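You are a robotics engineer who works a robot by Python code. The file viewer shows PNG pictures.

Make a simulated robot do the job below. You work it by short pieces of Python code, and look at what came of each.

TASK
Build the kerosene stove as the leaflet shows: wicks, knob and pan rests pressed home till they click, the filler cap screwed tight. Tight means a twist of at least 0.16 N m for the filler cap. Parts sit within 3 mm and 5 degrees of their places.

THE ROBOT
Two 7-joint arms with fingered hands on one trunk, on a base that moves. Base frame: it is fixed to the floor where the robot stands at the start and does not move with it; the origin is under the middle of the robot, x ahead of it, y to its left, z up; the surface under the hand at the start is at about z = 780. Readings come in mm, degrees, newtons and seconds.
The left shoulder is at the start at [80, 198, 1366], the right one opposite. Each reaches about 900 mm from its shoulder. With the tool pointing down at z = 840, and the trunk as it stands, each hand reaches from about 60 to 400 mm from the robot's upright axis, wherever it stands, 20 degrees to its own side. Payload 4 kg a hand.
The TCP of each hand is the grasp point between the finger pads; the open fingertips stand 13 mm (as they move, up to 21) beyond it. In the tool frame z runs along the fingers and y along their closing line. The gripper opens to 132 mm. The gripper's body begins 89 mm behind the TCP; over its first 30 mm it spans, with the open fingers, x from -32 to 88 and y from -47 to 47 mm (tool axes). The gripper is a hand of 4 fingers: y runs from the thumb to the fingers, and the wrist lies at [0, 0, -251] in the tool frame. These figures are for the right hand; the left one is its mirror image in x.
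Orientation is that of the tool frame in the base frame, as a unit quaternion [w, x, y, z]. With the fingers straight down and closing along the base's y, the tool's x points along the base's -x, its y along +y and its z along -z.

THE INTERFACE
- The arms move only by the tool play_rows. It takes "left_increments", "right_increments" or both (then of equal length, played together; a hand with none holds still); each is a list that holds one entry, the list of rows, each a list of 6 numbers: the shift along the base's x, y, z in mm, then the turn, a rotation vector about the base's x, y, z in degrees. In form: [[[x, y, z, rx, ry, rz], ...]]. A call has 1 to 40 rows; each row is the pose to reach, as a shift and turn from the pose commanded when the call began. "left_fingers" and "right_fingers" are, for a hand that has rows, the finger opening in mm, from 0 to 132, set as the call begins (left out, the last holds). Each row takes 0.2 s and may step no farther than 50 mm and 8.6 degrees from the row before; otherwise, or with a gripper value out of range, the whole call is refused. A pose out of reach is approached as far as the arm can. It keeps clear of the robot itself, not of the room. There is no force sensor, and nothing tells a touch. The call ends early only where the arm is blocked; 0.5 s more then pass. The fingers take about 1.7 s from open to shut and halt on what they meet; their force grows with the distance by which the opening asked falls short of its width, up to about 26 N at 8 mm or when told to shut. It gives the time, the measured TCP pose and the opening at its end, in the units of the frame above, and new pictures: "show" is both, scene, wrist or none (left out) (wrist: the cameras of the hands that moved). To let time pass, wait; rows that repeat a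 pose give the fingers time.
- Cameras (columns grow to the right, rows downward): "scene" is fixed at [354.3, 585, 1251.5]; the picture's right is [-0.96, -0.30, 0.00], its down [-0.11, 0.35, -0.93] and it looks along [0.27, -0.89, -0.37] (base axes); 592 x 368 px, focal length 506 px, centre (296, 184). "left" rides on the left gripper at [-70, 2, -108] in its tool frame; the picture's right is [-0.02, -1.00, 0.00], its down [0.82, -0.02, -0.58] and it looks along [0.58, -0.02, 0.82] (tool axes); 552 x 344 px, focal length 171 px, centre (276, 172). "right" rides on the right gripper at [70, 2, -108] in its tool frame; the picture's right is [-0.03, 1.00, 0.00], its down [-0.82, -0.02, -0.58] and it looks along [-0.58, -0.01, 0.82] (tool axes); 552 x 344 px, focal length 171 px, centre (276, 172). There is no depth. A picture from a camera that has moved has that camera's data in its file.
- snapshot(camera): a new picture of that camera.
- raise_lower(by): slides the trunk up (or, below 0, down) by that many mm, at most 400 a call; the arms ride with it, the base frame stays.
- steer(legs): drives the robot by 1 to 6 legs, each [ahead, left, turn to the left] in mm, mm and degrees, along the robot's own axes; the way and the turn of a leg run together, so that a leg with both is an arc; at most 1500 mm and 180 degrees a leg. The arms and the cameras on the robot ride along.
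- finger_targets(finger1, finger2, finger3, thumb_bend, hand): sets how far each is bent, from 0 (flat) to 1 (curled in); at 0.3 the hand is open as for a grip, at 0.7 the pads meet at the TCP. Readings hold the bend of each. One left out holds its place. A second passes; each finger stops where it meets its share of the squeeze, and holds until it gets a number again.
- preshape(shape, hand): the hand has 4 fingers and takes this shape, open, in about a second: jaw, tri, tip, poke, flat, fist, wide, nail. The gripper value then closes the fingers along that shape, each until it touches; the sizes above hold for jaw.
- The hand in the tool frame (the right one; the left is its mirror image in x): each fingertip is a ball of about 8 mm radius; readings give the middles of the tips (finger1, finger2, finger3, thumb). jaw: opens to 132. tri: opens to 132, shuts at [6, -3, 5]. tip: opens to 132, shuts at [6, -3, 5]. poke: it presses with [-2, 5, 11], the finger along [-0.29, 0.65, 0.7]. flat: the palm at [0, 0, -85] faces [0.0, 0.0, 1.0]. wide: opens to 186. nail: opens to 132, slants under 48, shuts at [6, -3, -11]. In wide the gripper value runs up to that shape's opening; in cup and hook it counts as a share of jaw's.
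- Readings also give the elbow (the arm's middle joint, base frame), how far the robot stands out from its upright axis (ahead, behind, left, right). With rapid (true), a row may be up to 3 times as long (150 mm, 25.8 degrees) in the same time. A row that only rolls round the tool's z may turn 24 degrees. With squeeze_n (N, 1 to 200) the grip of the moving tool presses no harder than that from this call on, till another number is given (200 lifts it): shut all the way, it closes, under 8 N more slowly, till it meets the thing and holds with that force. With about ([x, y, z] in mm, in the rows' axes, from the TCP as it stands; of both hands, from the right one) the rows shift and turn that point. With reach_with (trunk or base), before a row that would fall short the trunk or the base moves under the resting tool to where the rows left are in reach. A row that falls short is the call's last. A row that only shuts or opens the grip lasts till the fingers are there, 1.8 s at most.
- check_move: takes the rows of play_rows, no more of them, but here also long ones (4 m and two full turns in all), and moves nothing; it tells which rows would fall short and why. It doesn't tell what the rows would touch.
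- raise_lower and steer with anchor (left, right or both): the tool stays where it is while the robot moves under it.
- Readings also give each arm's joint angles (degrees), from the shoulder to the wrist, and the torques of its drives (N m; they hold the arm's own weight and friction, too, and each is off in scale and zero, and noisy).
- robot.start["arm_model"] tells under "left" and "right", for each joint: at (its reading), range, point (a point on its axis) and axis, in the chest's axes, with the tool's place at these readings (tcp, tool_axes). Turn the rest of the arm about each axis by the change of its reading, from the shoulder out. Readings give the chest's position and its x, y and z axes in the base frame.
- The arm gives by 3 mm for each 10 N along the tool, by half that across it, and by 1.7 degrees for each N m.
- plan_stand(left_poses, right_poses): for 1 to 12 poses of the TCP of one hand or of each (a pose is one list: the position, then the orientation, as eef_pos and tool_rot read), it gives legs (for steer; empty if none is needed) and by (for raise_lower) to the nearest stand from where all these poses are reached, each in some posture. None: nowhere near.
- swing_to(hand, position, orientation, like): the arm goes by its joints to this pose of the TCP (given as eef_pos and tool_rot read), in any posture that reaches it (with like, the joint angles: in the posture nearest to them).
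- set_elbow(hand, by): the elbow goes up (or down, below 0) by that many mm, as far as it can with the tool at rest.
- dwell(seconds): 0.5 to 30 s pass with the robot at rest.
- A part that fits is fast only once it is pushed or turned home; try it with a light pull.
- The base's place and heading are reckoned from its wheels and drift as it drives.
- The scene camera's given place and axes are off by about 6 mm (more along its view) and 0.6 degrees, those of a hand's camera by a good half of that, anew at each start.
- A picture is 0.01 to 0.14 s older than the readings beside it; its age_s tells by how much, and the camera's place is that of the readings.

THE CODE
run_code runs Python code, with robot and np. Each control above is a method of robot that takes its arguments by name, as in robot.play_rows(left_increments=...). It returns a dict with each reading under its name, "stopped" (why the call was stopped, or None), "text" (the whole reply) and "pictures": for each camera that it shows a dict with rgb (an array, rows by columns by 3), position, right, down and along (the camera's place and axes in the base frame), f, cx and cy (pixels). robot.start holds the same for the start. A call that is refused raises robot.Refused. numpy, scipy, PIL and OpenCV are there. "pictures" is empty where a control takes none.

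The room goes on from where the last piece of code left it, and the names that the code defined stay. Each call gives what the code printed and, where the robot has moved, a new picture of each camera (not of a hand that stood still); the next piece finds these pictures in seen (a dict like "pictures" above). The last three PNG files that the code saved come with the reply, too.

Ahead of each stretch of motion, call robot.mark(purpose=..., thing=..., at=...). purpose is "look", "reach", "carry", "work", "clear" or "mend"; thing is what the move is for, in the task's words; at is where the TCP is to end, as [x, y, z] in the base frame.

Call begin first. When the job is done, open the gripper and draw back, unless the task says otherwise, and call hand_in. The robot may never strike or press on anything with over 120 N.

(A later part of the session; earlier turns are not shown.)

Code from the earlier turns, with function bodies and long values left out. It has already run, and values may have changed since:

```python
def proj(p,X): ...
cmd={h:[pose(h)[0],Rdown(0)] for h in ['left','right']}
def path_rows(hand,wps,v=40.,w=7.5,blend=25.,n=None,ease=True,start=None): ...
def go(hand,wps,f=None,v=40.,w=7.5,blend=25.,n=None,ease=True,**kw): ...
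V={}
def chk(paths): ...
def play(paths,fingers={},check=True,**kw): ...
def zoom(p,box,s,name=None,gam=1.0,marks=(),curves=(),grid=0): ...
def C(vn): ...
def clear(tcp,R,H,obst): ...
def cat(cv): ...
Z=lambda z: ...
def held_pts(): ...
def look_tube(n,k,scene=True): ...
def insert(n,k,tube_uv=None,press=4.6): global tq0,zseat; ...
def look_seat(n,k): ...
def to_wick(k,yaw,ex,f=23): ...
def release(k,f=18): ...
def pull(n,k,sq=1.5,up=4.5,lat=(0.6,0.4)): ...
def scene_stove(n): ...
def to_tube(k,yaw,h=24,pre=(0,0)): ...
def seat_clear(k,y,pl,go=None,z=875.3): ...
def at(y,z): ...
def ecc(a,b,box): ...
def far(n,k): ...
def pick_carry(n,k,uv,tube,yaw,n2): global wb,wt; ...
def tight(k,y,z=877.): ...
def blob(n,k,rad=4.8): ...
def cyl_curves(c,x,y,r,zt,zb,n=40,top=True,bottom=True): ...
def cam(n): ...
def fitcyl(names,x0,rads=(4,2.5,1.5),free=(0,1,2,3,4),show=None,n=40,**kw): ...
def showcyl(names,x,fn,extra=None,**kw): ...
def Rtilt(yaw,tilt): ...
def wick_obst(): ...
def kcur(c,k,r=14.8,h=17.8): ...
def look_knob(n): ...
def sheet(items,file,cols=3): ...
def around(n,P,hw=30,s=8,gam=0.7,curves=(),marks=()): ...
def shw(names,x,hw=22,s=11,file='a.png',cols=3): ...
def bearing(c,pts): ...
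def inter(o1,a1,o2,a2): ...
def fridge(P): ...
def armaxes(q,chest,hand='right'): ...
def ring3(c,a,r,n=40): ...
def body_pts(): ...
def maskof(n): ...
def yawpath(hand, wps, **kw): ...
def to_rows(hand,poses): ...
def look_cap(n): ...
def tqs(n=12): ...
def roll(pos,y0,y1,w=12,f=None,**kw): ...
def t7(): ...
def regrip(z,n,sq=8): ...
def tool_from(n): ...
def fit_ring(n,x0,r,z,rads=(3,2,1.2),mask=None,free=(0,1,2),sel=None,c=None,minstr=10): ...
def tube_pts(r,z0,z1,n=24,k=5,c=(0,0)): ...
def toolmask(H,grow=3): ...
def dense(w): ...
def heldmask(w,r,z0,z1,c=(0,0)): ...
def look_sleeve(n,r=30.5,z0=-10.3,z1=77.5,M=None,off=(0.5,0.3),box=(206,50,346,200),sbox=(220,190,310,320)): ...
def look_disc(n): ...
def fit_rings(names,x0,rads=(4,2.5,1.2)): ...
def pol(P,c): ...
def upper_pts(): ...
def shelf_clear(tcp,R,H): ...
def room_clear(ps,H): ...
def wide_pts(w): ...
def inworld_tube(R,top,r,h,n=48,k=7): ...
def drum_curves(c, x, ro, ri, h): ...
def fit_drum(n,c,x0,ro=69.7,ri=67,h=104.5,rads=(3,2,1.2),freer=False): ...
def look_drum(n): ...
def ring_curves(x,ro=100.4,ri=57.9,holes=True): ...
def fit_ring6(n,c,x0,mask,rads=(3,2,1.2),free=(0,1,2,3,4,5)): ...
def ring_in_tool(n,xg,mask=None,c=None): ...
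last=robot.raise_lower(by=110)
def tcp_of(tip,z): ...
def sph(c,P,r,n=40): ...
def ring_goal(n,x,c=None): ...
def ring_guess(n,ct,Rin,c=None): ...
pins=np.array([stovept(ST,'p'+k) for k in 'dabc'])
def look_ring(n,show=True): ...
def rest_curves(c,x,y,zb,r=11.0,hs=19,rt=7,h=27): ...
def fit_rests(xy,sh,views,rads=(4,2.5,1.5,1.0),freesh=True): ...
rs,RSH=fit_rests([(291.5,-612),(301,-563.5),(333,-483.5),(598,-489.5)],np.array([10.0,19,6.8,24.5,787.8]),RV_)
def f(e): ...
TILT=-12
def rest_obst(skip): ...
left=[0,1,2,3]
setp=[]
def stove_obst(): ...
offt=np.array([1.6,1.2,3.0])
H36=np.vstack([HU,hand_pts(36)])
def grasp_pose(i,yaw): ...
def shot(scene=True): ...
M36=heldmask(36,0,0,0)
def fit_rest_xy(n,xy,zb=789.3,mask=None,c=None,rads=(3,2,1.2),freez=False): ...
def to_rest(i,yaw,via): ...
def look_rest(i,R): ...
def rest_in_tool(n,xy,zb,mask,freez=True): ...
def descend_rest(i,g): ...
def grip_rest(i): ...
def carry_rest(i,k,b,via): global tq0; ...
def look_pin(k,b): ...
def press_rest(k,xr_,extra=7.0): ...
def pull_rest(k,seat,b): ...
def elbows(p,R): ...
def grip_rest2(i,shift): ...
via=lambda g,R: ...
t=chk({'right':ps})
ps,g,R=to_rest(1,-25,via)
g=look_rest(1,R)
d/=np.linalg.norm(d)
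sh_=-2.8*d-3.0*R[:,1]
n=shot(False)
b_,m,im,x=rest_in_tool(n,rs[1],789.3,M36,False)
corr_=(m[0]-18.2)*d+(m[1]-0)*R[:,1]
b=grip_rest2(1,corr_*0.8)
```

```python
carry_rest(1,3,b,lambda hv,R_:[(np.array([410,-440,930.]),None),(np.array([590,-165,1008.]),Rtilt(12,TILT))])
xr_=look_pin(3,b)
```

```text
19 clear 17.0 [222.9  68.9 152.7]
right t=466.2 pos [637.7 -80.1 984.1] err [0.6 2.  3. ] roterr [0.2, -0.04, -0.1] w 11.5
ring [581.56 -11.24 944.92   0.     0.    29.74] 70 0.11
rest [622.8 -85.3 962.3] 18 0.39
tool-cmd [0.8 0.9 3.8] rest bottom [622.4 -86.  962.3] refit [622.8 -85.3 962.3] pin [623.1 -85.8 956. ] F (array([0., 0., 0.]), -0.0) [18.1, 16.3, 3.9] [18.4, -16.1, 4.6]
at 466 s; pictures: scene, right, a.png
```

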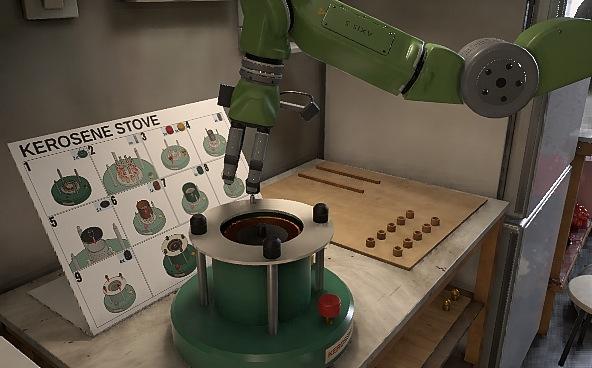

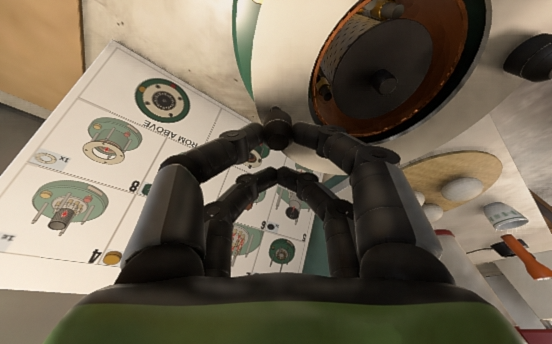

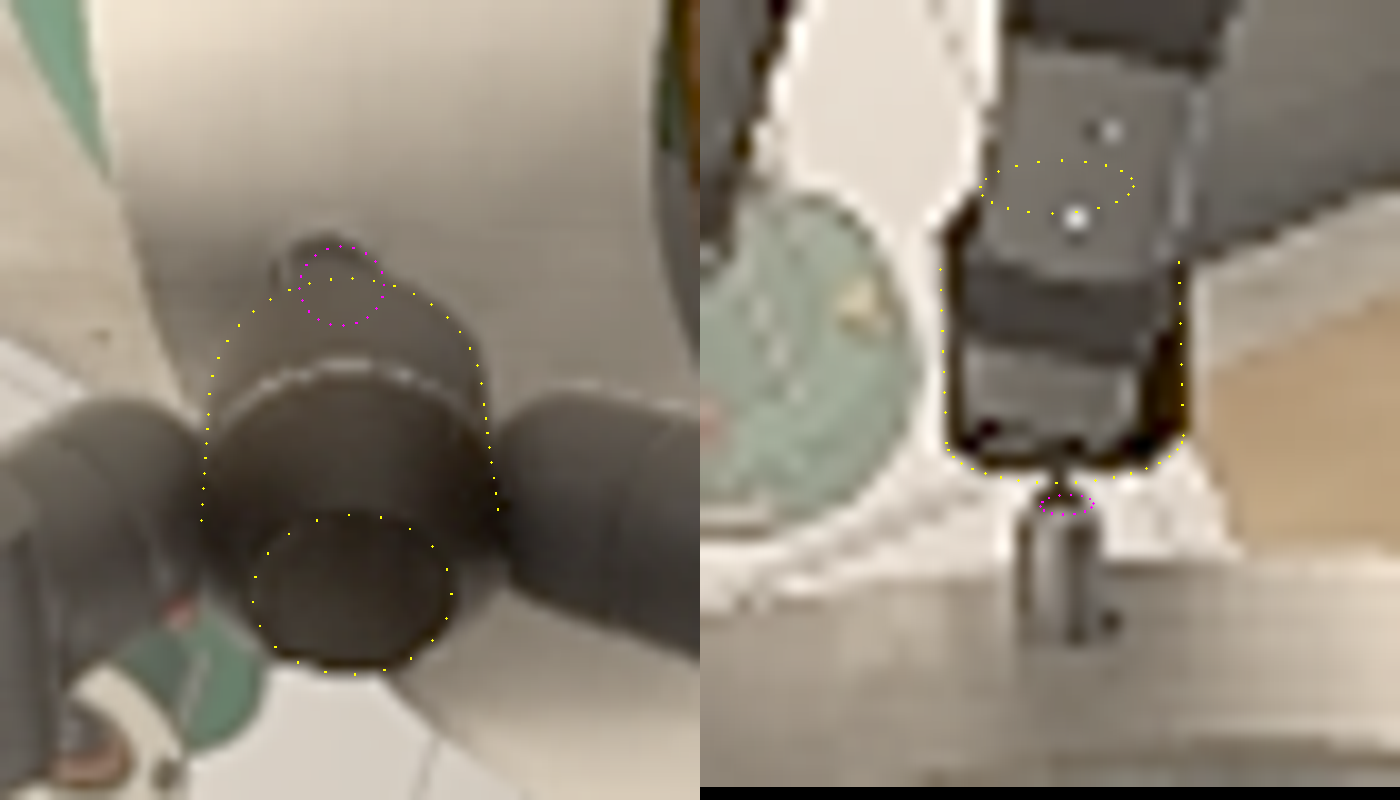

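```python
pins[3][:2]=[623.1,-86.5]
seat=press_rest(3,xr_)
xr2=look_pin(3,b)
```

```text
right t=467.3 pos [638.4 -81.3 970.2] err [1.  1.8 3.9] roterr [0.05, 0.06, 0.0] w 11.5
on the pin (array([0.3, 1.2, 1. ]), 1.732677210044606)
right t=468.3 pos [639.9 -81.1 965.6] err [2.5 2.  9.8] roterr [0.32, -0.15, 0.04] w 11.9
pressed (array([-1.1,  0.4, 11.2]), 11.08202101985351)
ring [580.53 -11.63 944.5    0.     0.    29.74] 63 0.1
rest [625.1 -86.6 942.6] 17 0.17
tool-cmd [2.1 0.5 9.4] rest bottom [624.  -87.3 942.6] refit [625.1 -86.6 942.6] pin [623.1 -86.5 956. ] F (array([-1.1,  0.4, 11.2]), 11.08202101985351) [18.1, 16.3, 3.9] [18.0, -15.0, 4.6]
at 468 s; pictures: scene, right, a.png
```

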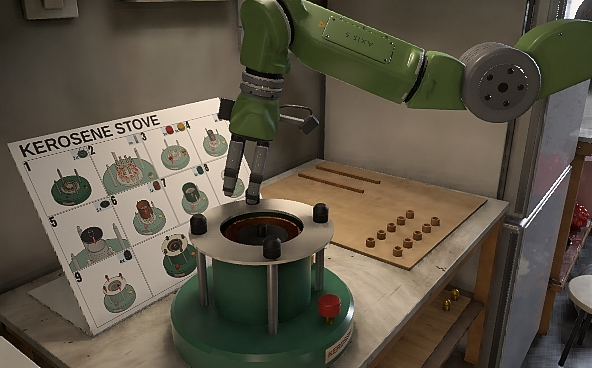

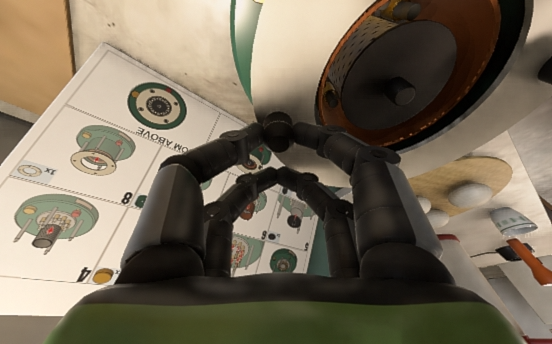

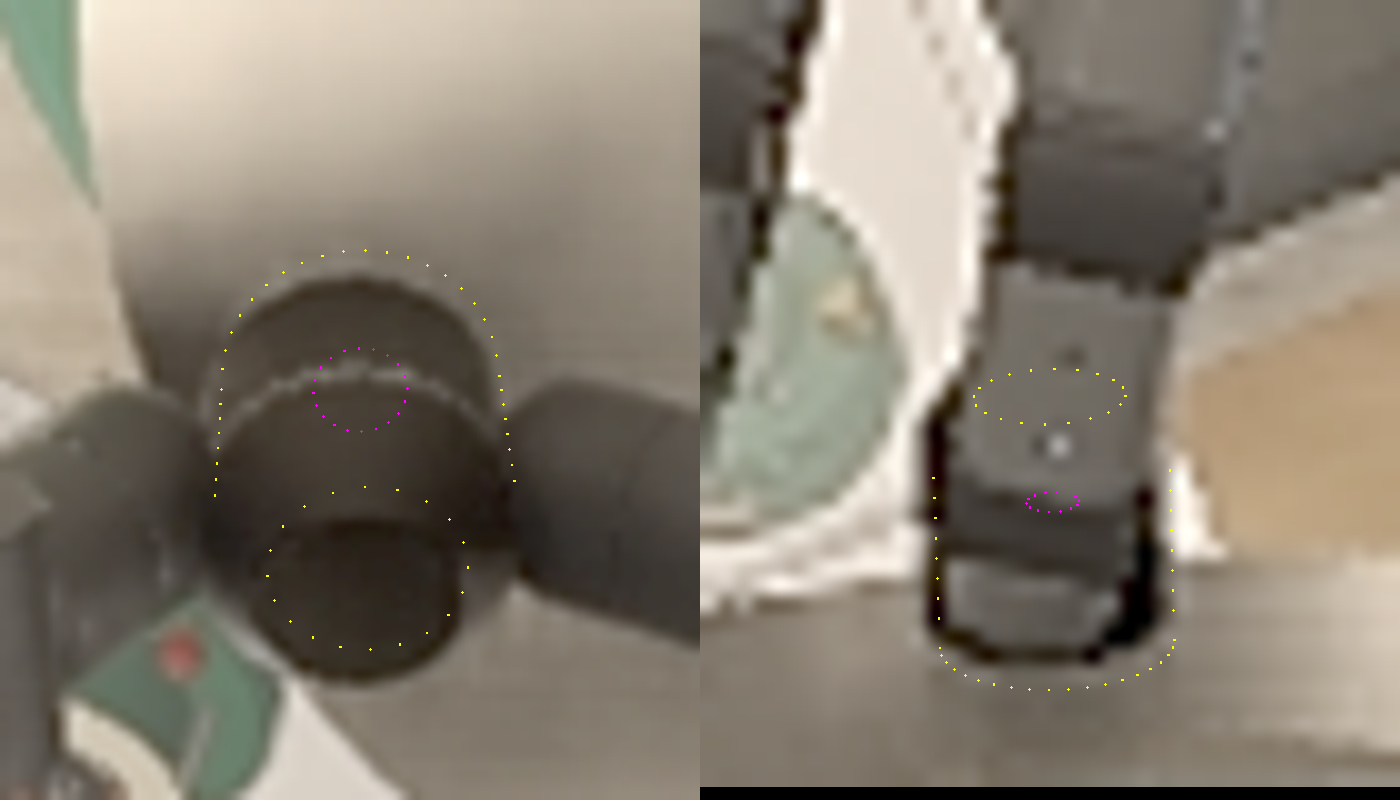

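```python
pins[3][:2]=[623.5,-86.3]
pull_rest(3,seat,b)
```

```text
right t=469.4 pos [639.5 -82.  965.4] err [2.1 1.1 3.4] roterr [0.19, 0.08, -0.21] w 11.0
right t=470.5 pos [639.  -82.6 969.1] err [1.6 0.5 2.1] roterr [0.18, 0.08, -0.1] w 10.3
(array([ 0.5,  1.8, -1.8]), -1.1734297278788122) [[18.1, 17.4, 5.3], [-18.7, 5.3, 5.1], [-18.1, -8.0, 5.5], [18.1, -17.1, 4.5]]
ring [580.51 -10.39 940.52   0.     0.    29.74] 38 0.08
tool z 970.1
ring [579.68 -11.22 940.7    0.     0.    29.74] 39 0.11
tool z 973.2
at 471 s; pictures: scene, right, a.png
```

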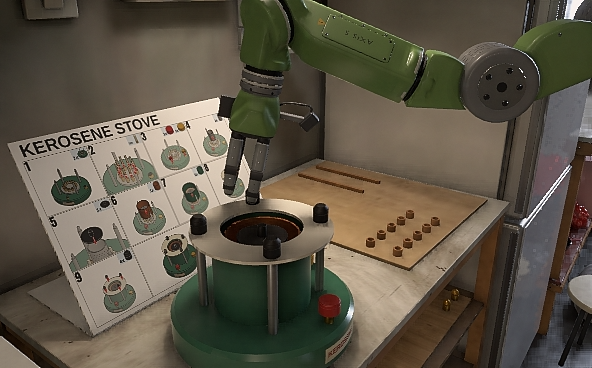

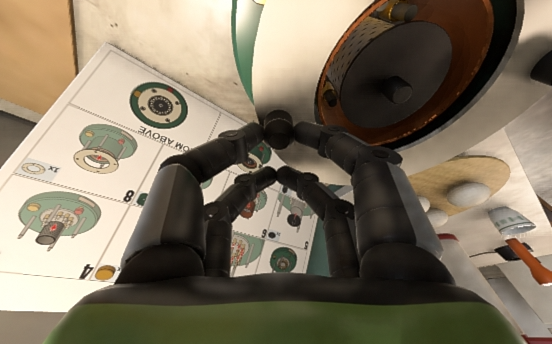

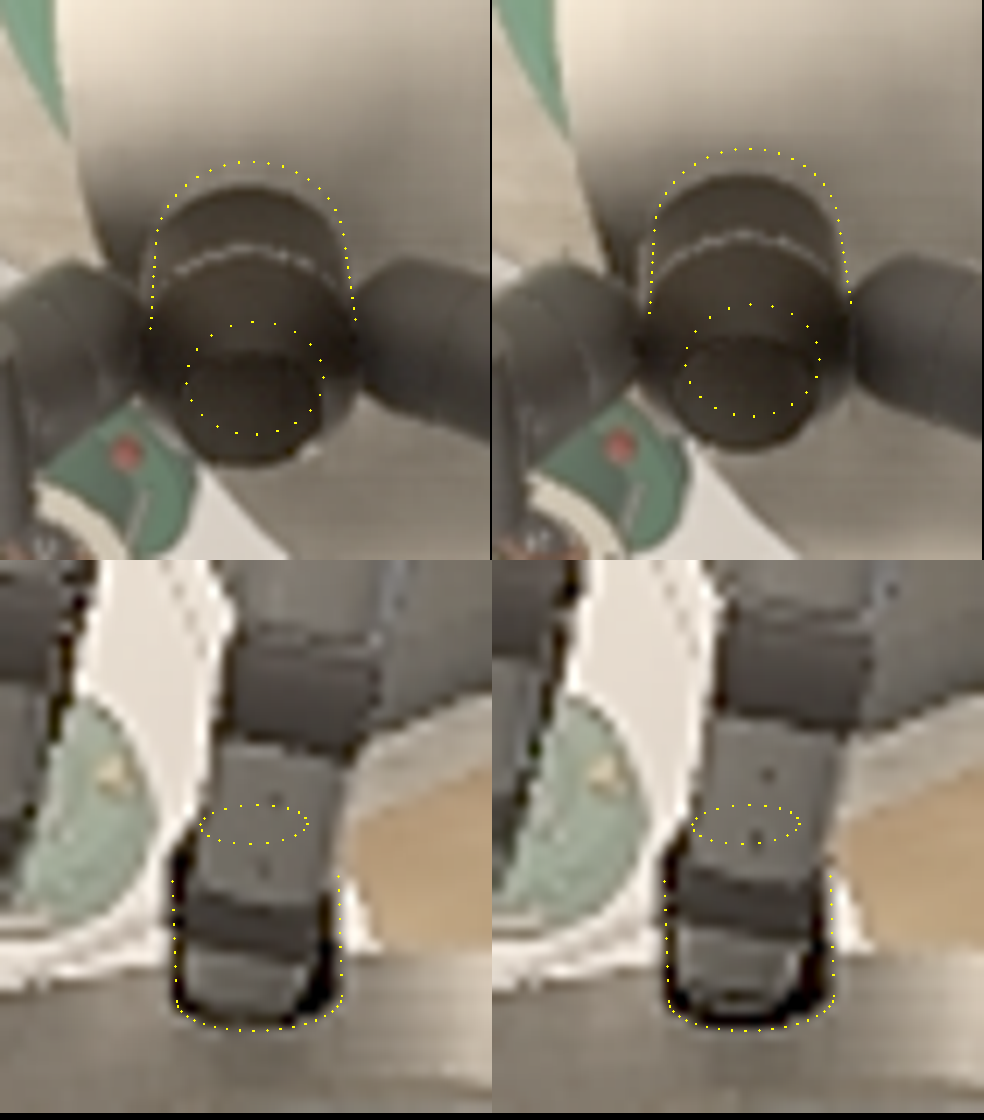

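```python
left.remove(1); setp.append(3)
end=np.array([470,-205,1015.])
ps=path_rows('right',[(cmd['right'][0]+[0,0,48],None),(end,Rtilt(30,-12))],v=40,blend=16)
print(min(clear(p_+offt,R_,H36,stove_obst()) for p_,R_ in ps[1:]),room_clear([(p_+offt,R_) for p_,R_ in ps],H36))
t=chk({'right':ps}); print(t); assert 'short' not in t
robot.mark(purpose='clear',thing='pan rest',at=list(end))
go('right',[(cmd['right'][0],None)],f=36,n=1,squeeze_n=15)
print(last['right_fingertips'])
play({'right':ps},{'right':60})
n=shot()
cs=C('S'+n[1:])
curves=[(proj(cs,cat(rest_curves(cs,*pins[k][:2],944.5,10.3,19,6.6,23.4))[0]),(255,255,0)) for k in range(4)]
zoom(V['S'+n[1:]],(165,175,365,368),5.5,'a.png',0.7,curves=curves)
zoom(V['S'+n[1:]],(0,90,270,340),4.5,'b.png',0.8)
```

```text
32.1606832332943 [301.1 419.  145.2]
every row is in reach
right fingertips at the last pose, as now bent (base frame): [[448.0, -196.0, 1008.0], [485.0, -190.0, 1017.0], [492.0, -201.0, 1016.0], [466.0, -227.0, 1009.0]]
right t=472.1 pos [638.3 -81.5 969.2] err [0.9 1.6 2.2] roterr [0.18, 0.08, -0.1] w 35.4
[[18.7, 25.7, 4.9], [-18.4, 25.2, 6.3], [-18.0, -25.7, 5.2], [17.6, -26.6, 5.1]]
right t=474.1 pos [ 472.3 -204.6 1019. ] err [2.3 0.4 4. ] roterr [-0.0, 0.0, -0.06] w 59.2
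at 474 s; pictures: scene, right, a.png, b.png
```

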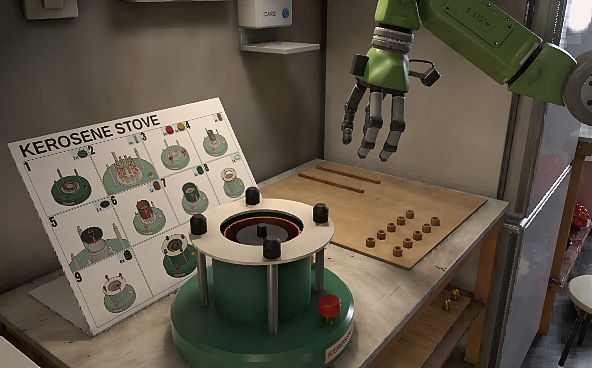

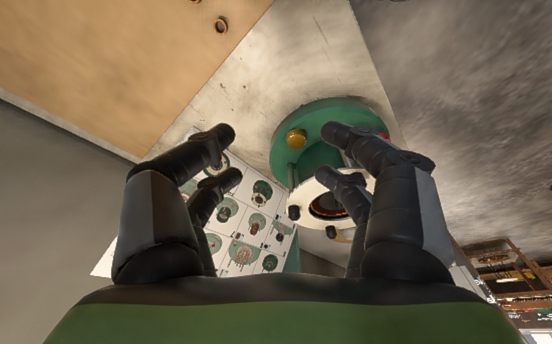

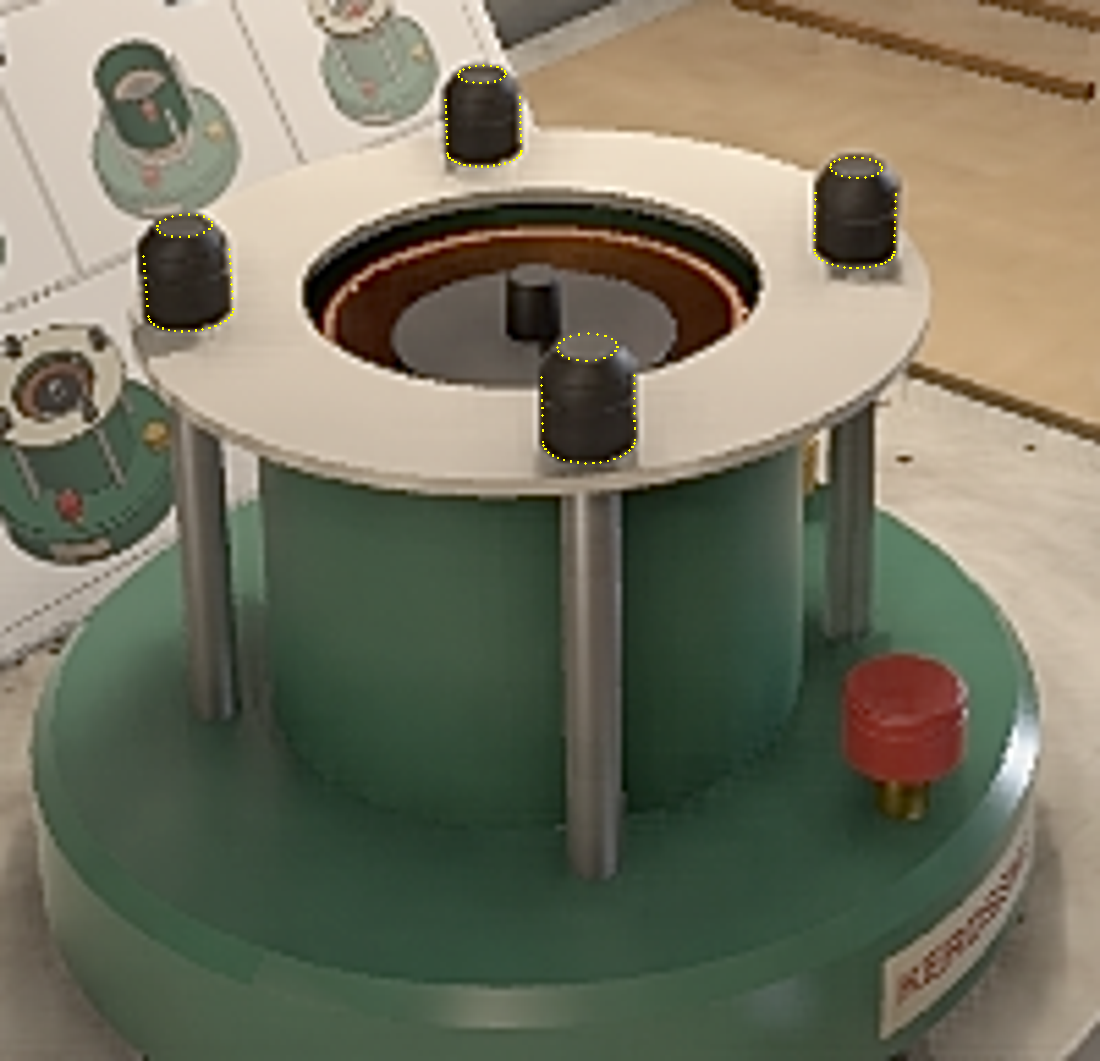

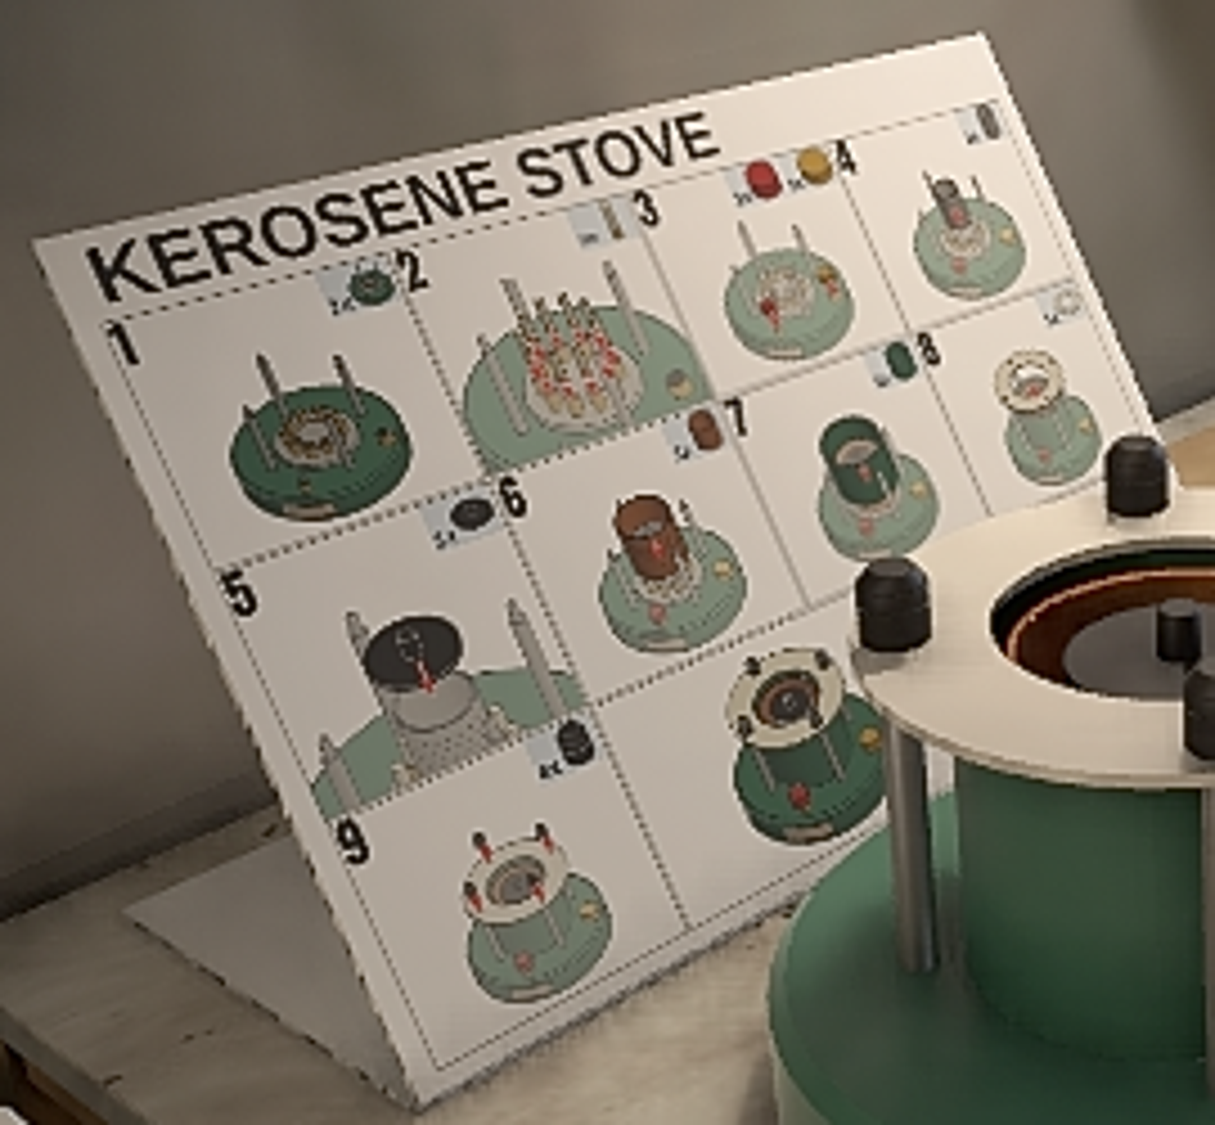

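```python
from PIL import Image
a0=robot.start['pictures']['scene']['rgb']; a1=robot.snapshot(camera='scene')['pictures']['scene']['rgb']
im=Image.fromarray(np.vstack([a0,a1]).astype(np.uint8)).resize((1184,1472),Image.BICUBIC); im.save('a.png')
print(last['right_eef_pos'],last['left_eef_pos'],last['right_gripper_width'],last['left_gripper_width'])
```

```text
[472.3, -204.6, 1019.0] [280.1, 529.8, 884.6] 59.2 131.7
at 474 s; pictures: a.png
```

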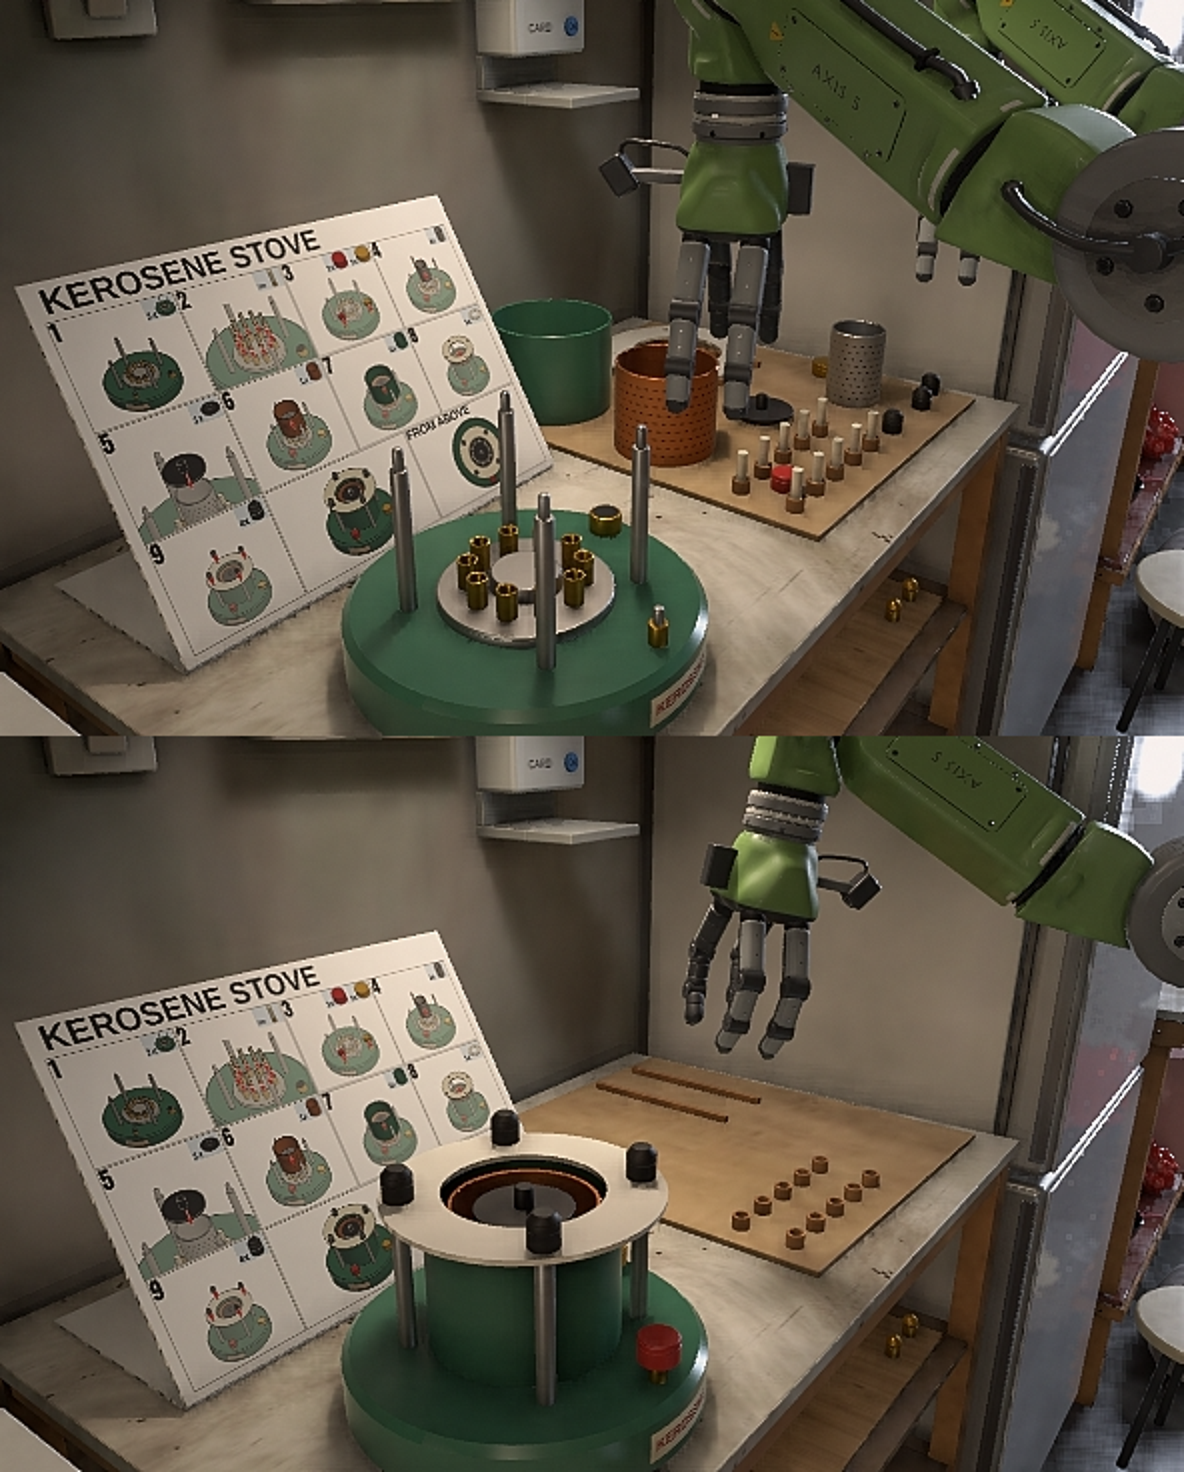

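Request:
hand_in()

```text
Handed in.
```

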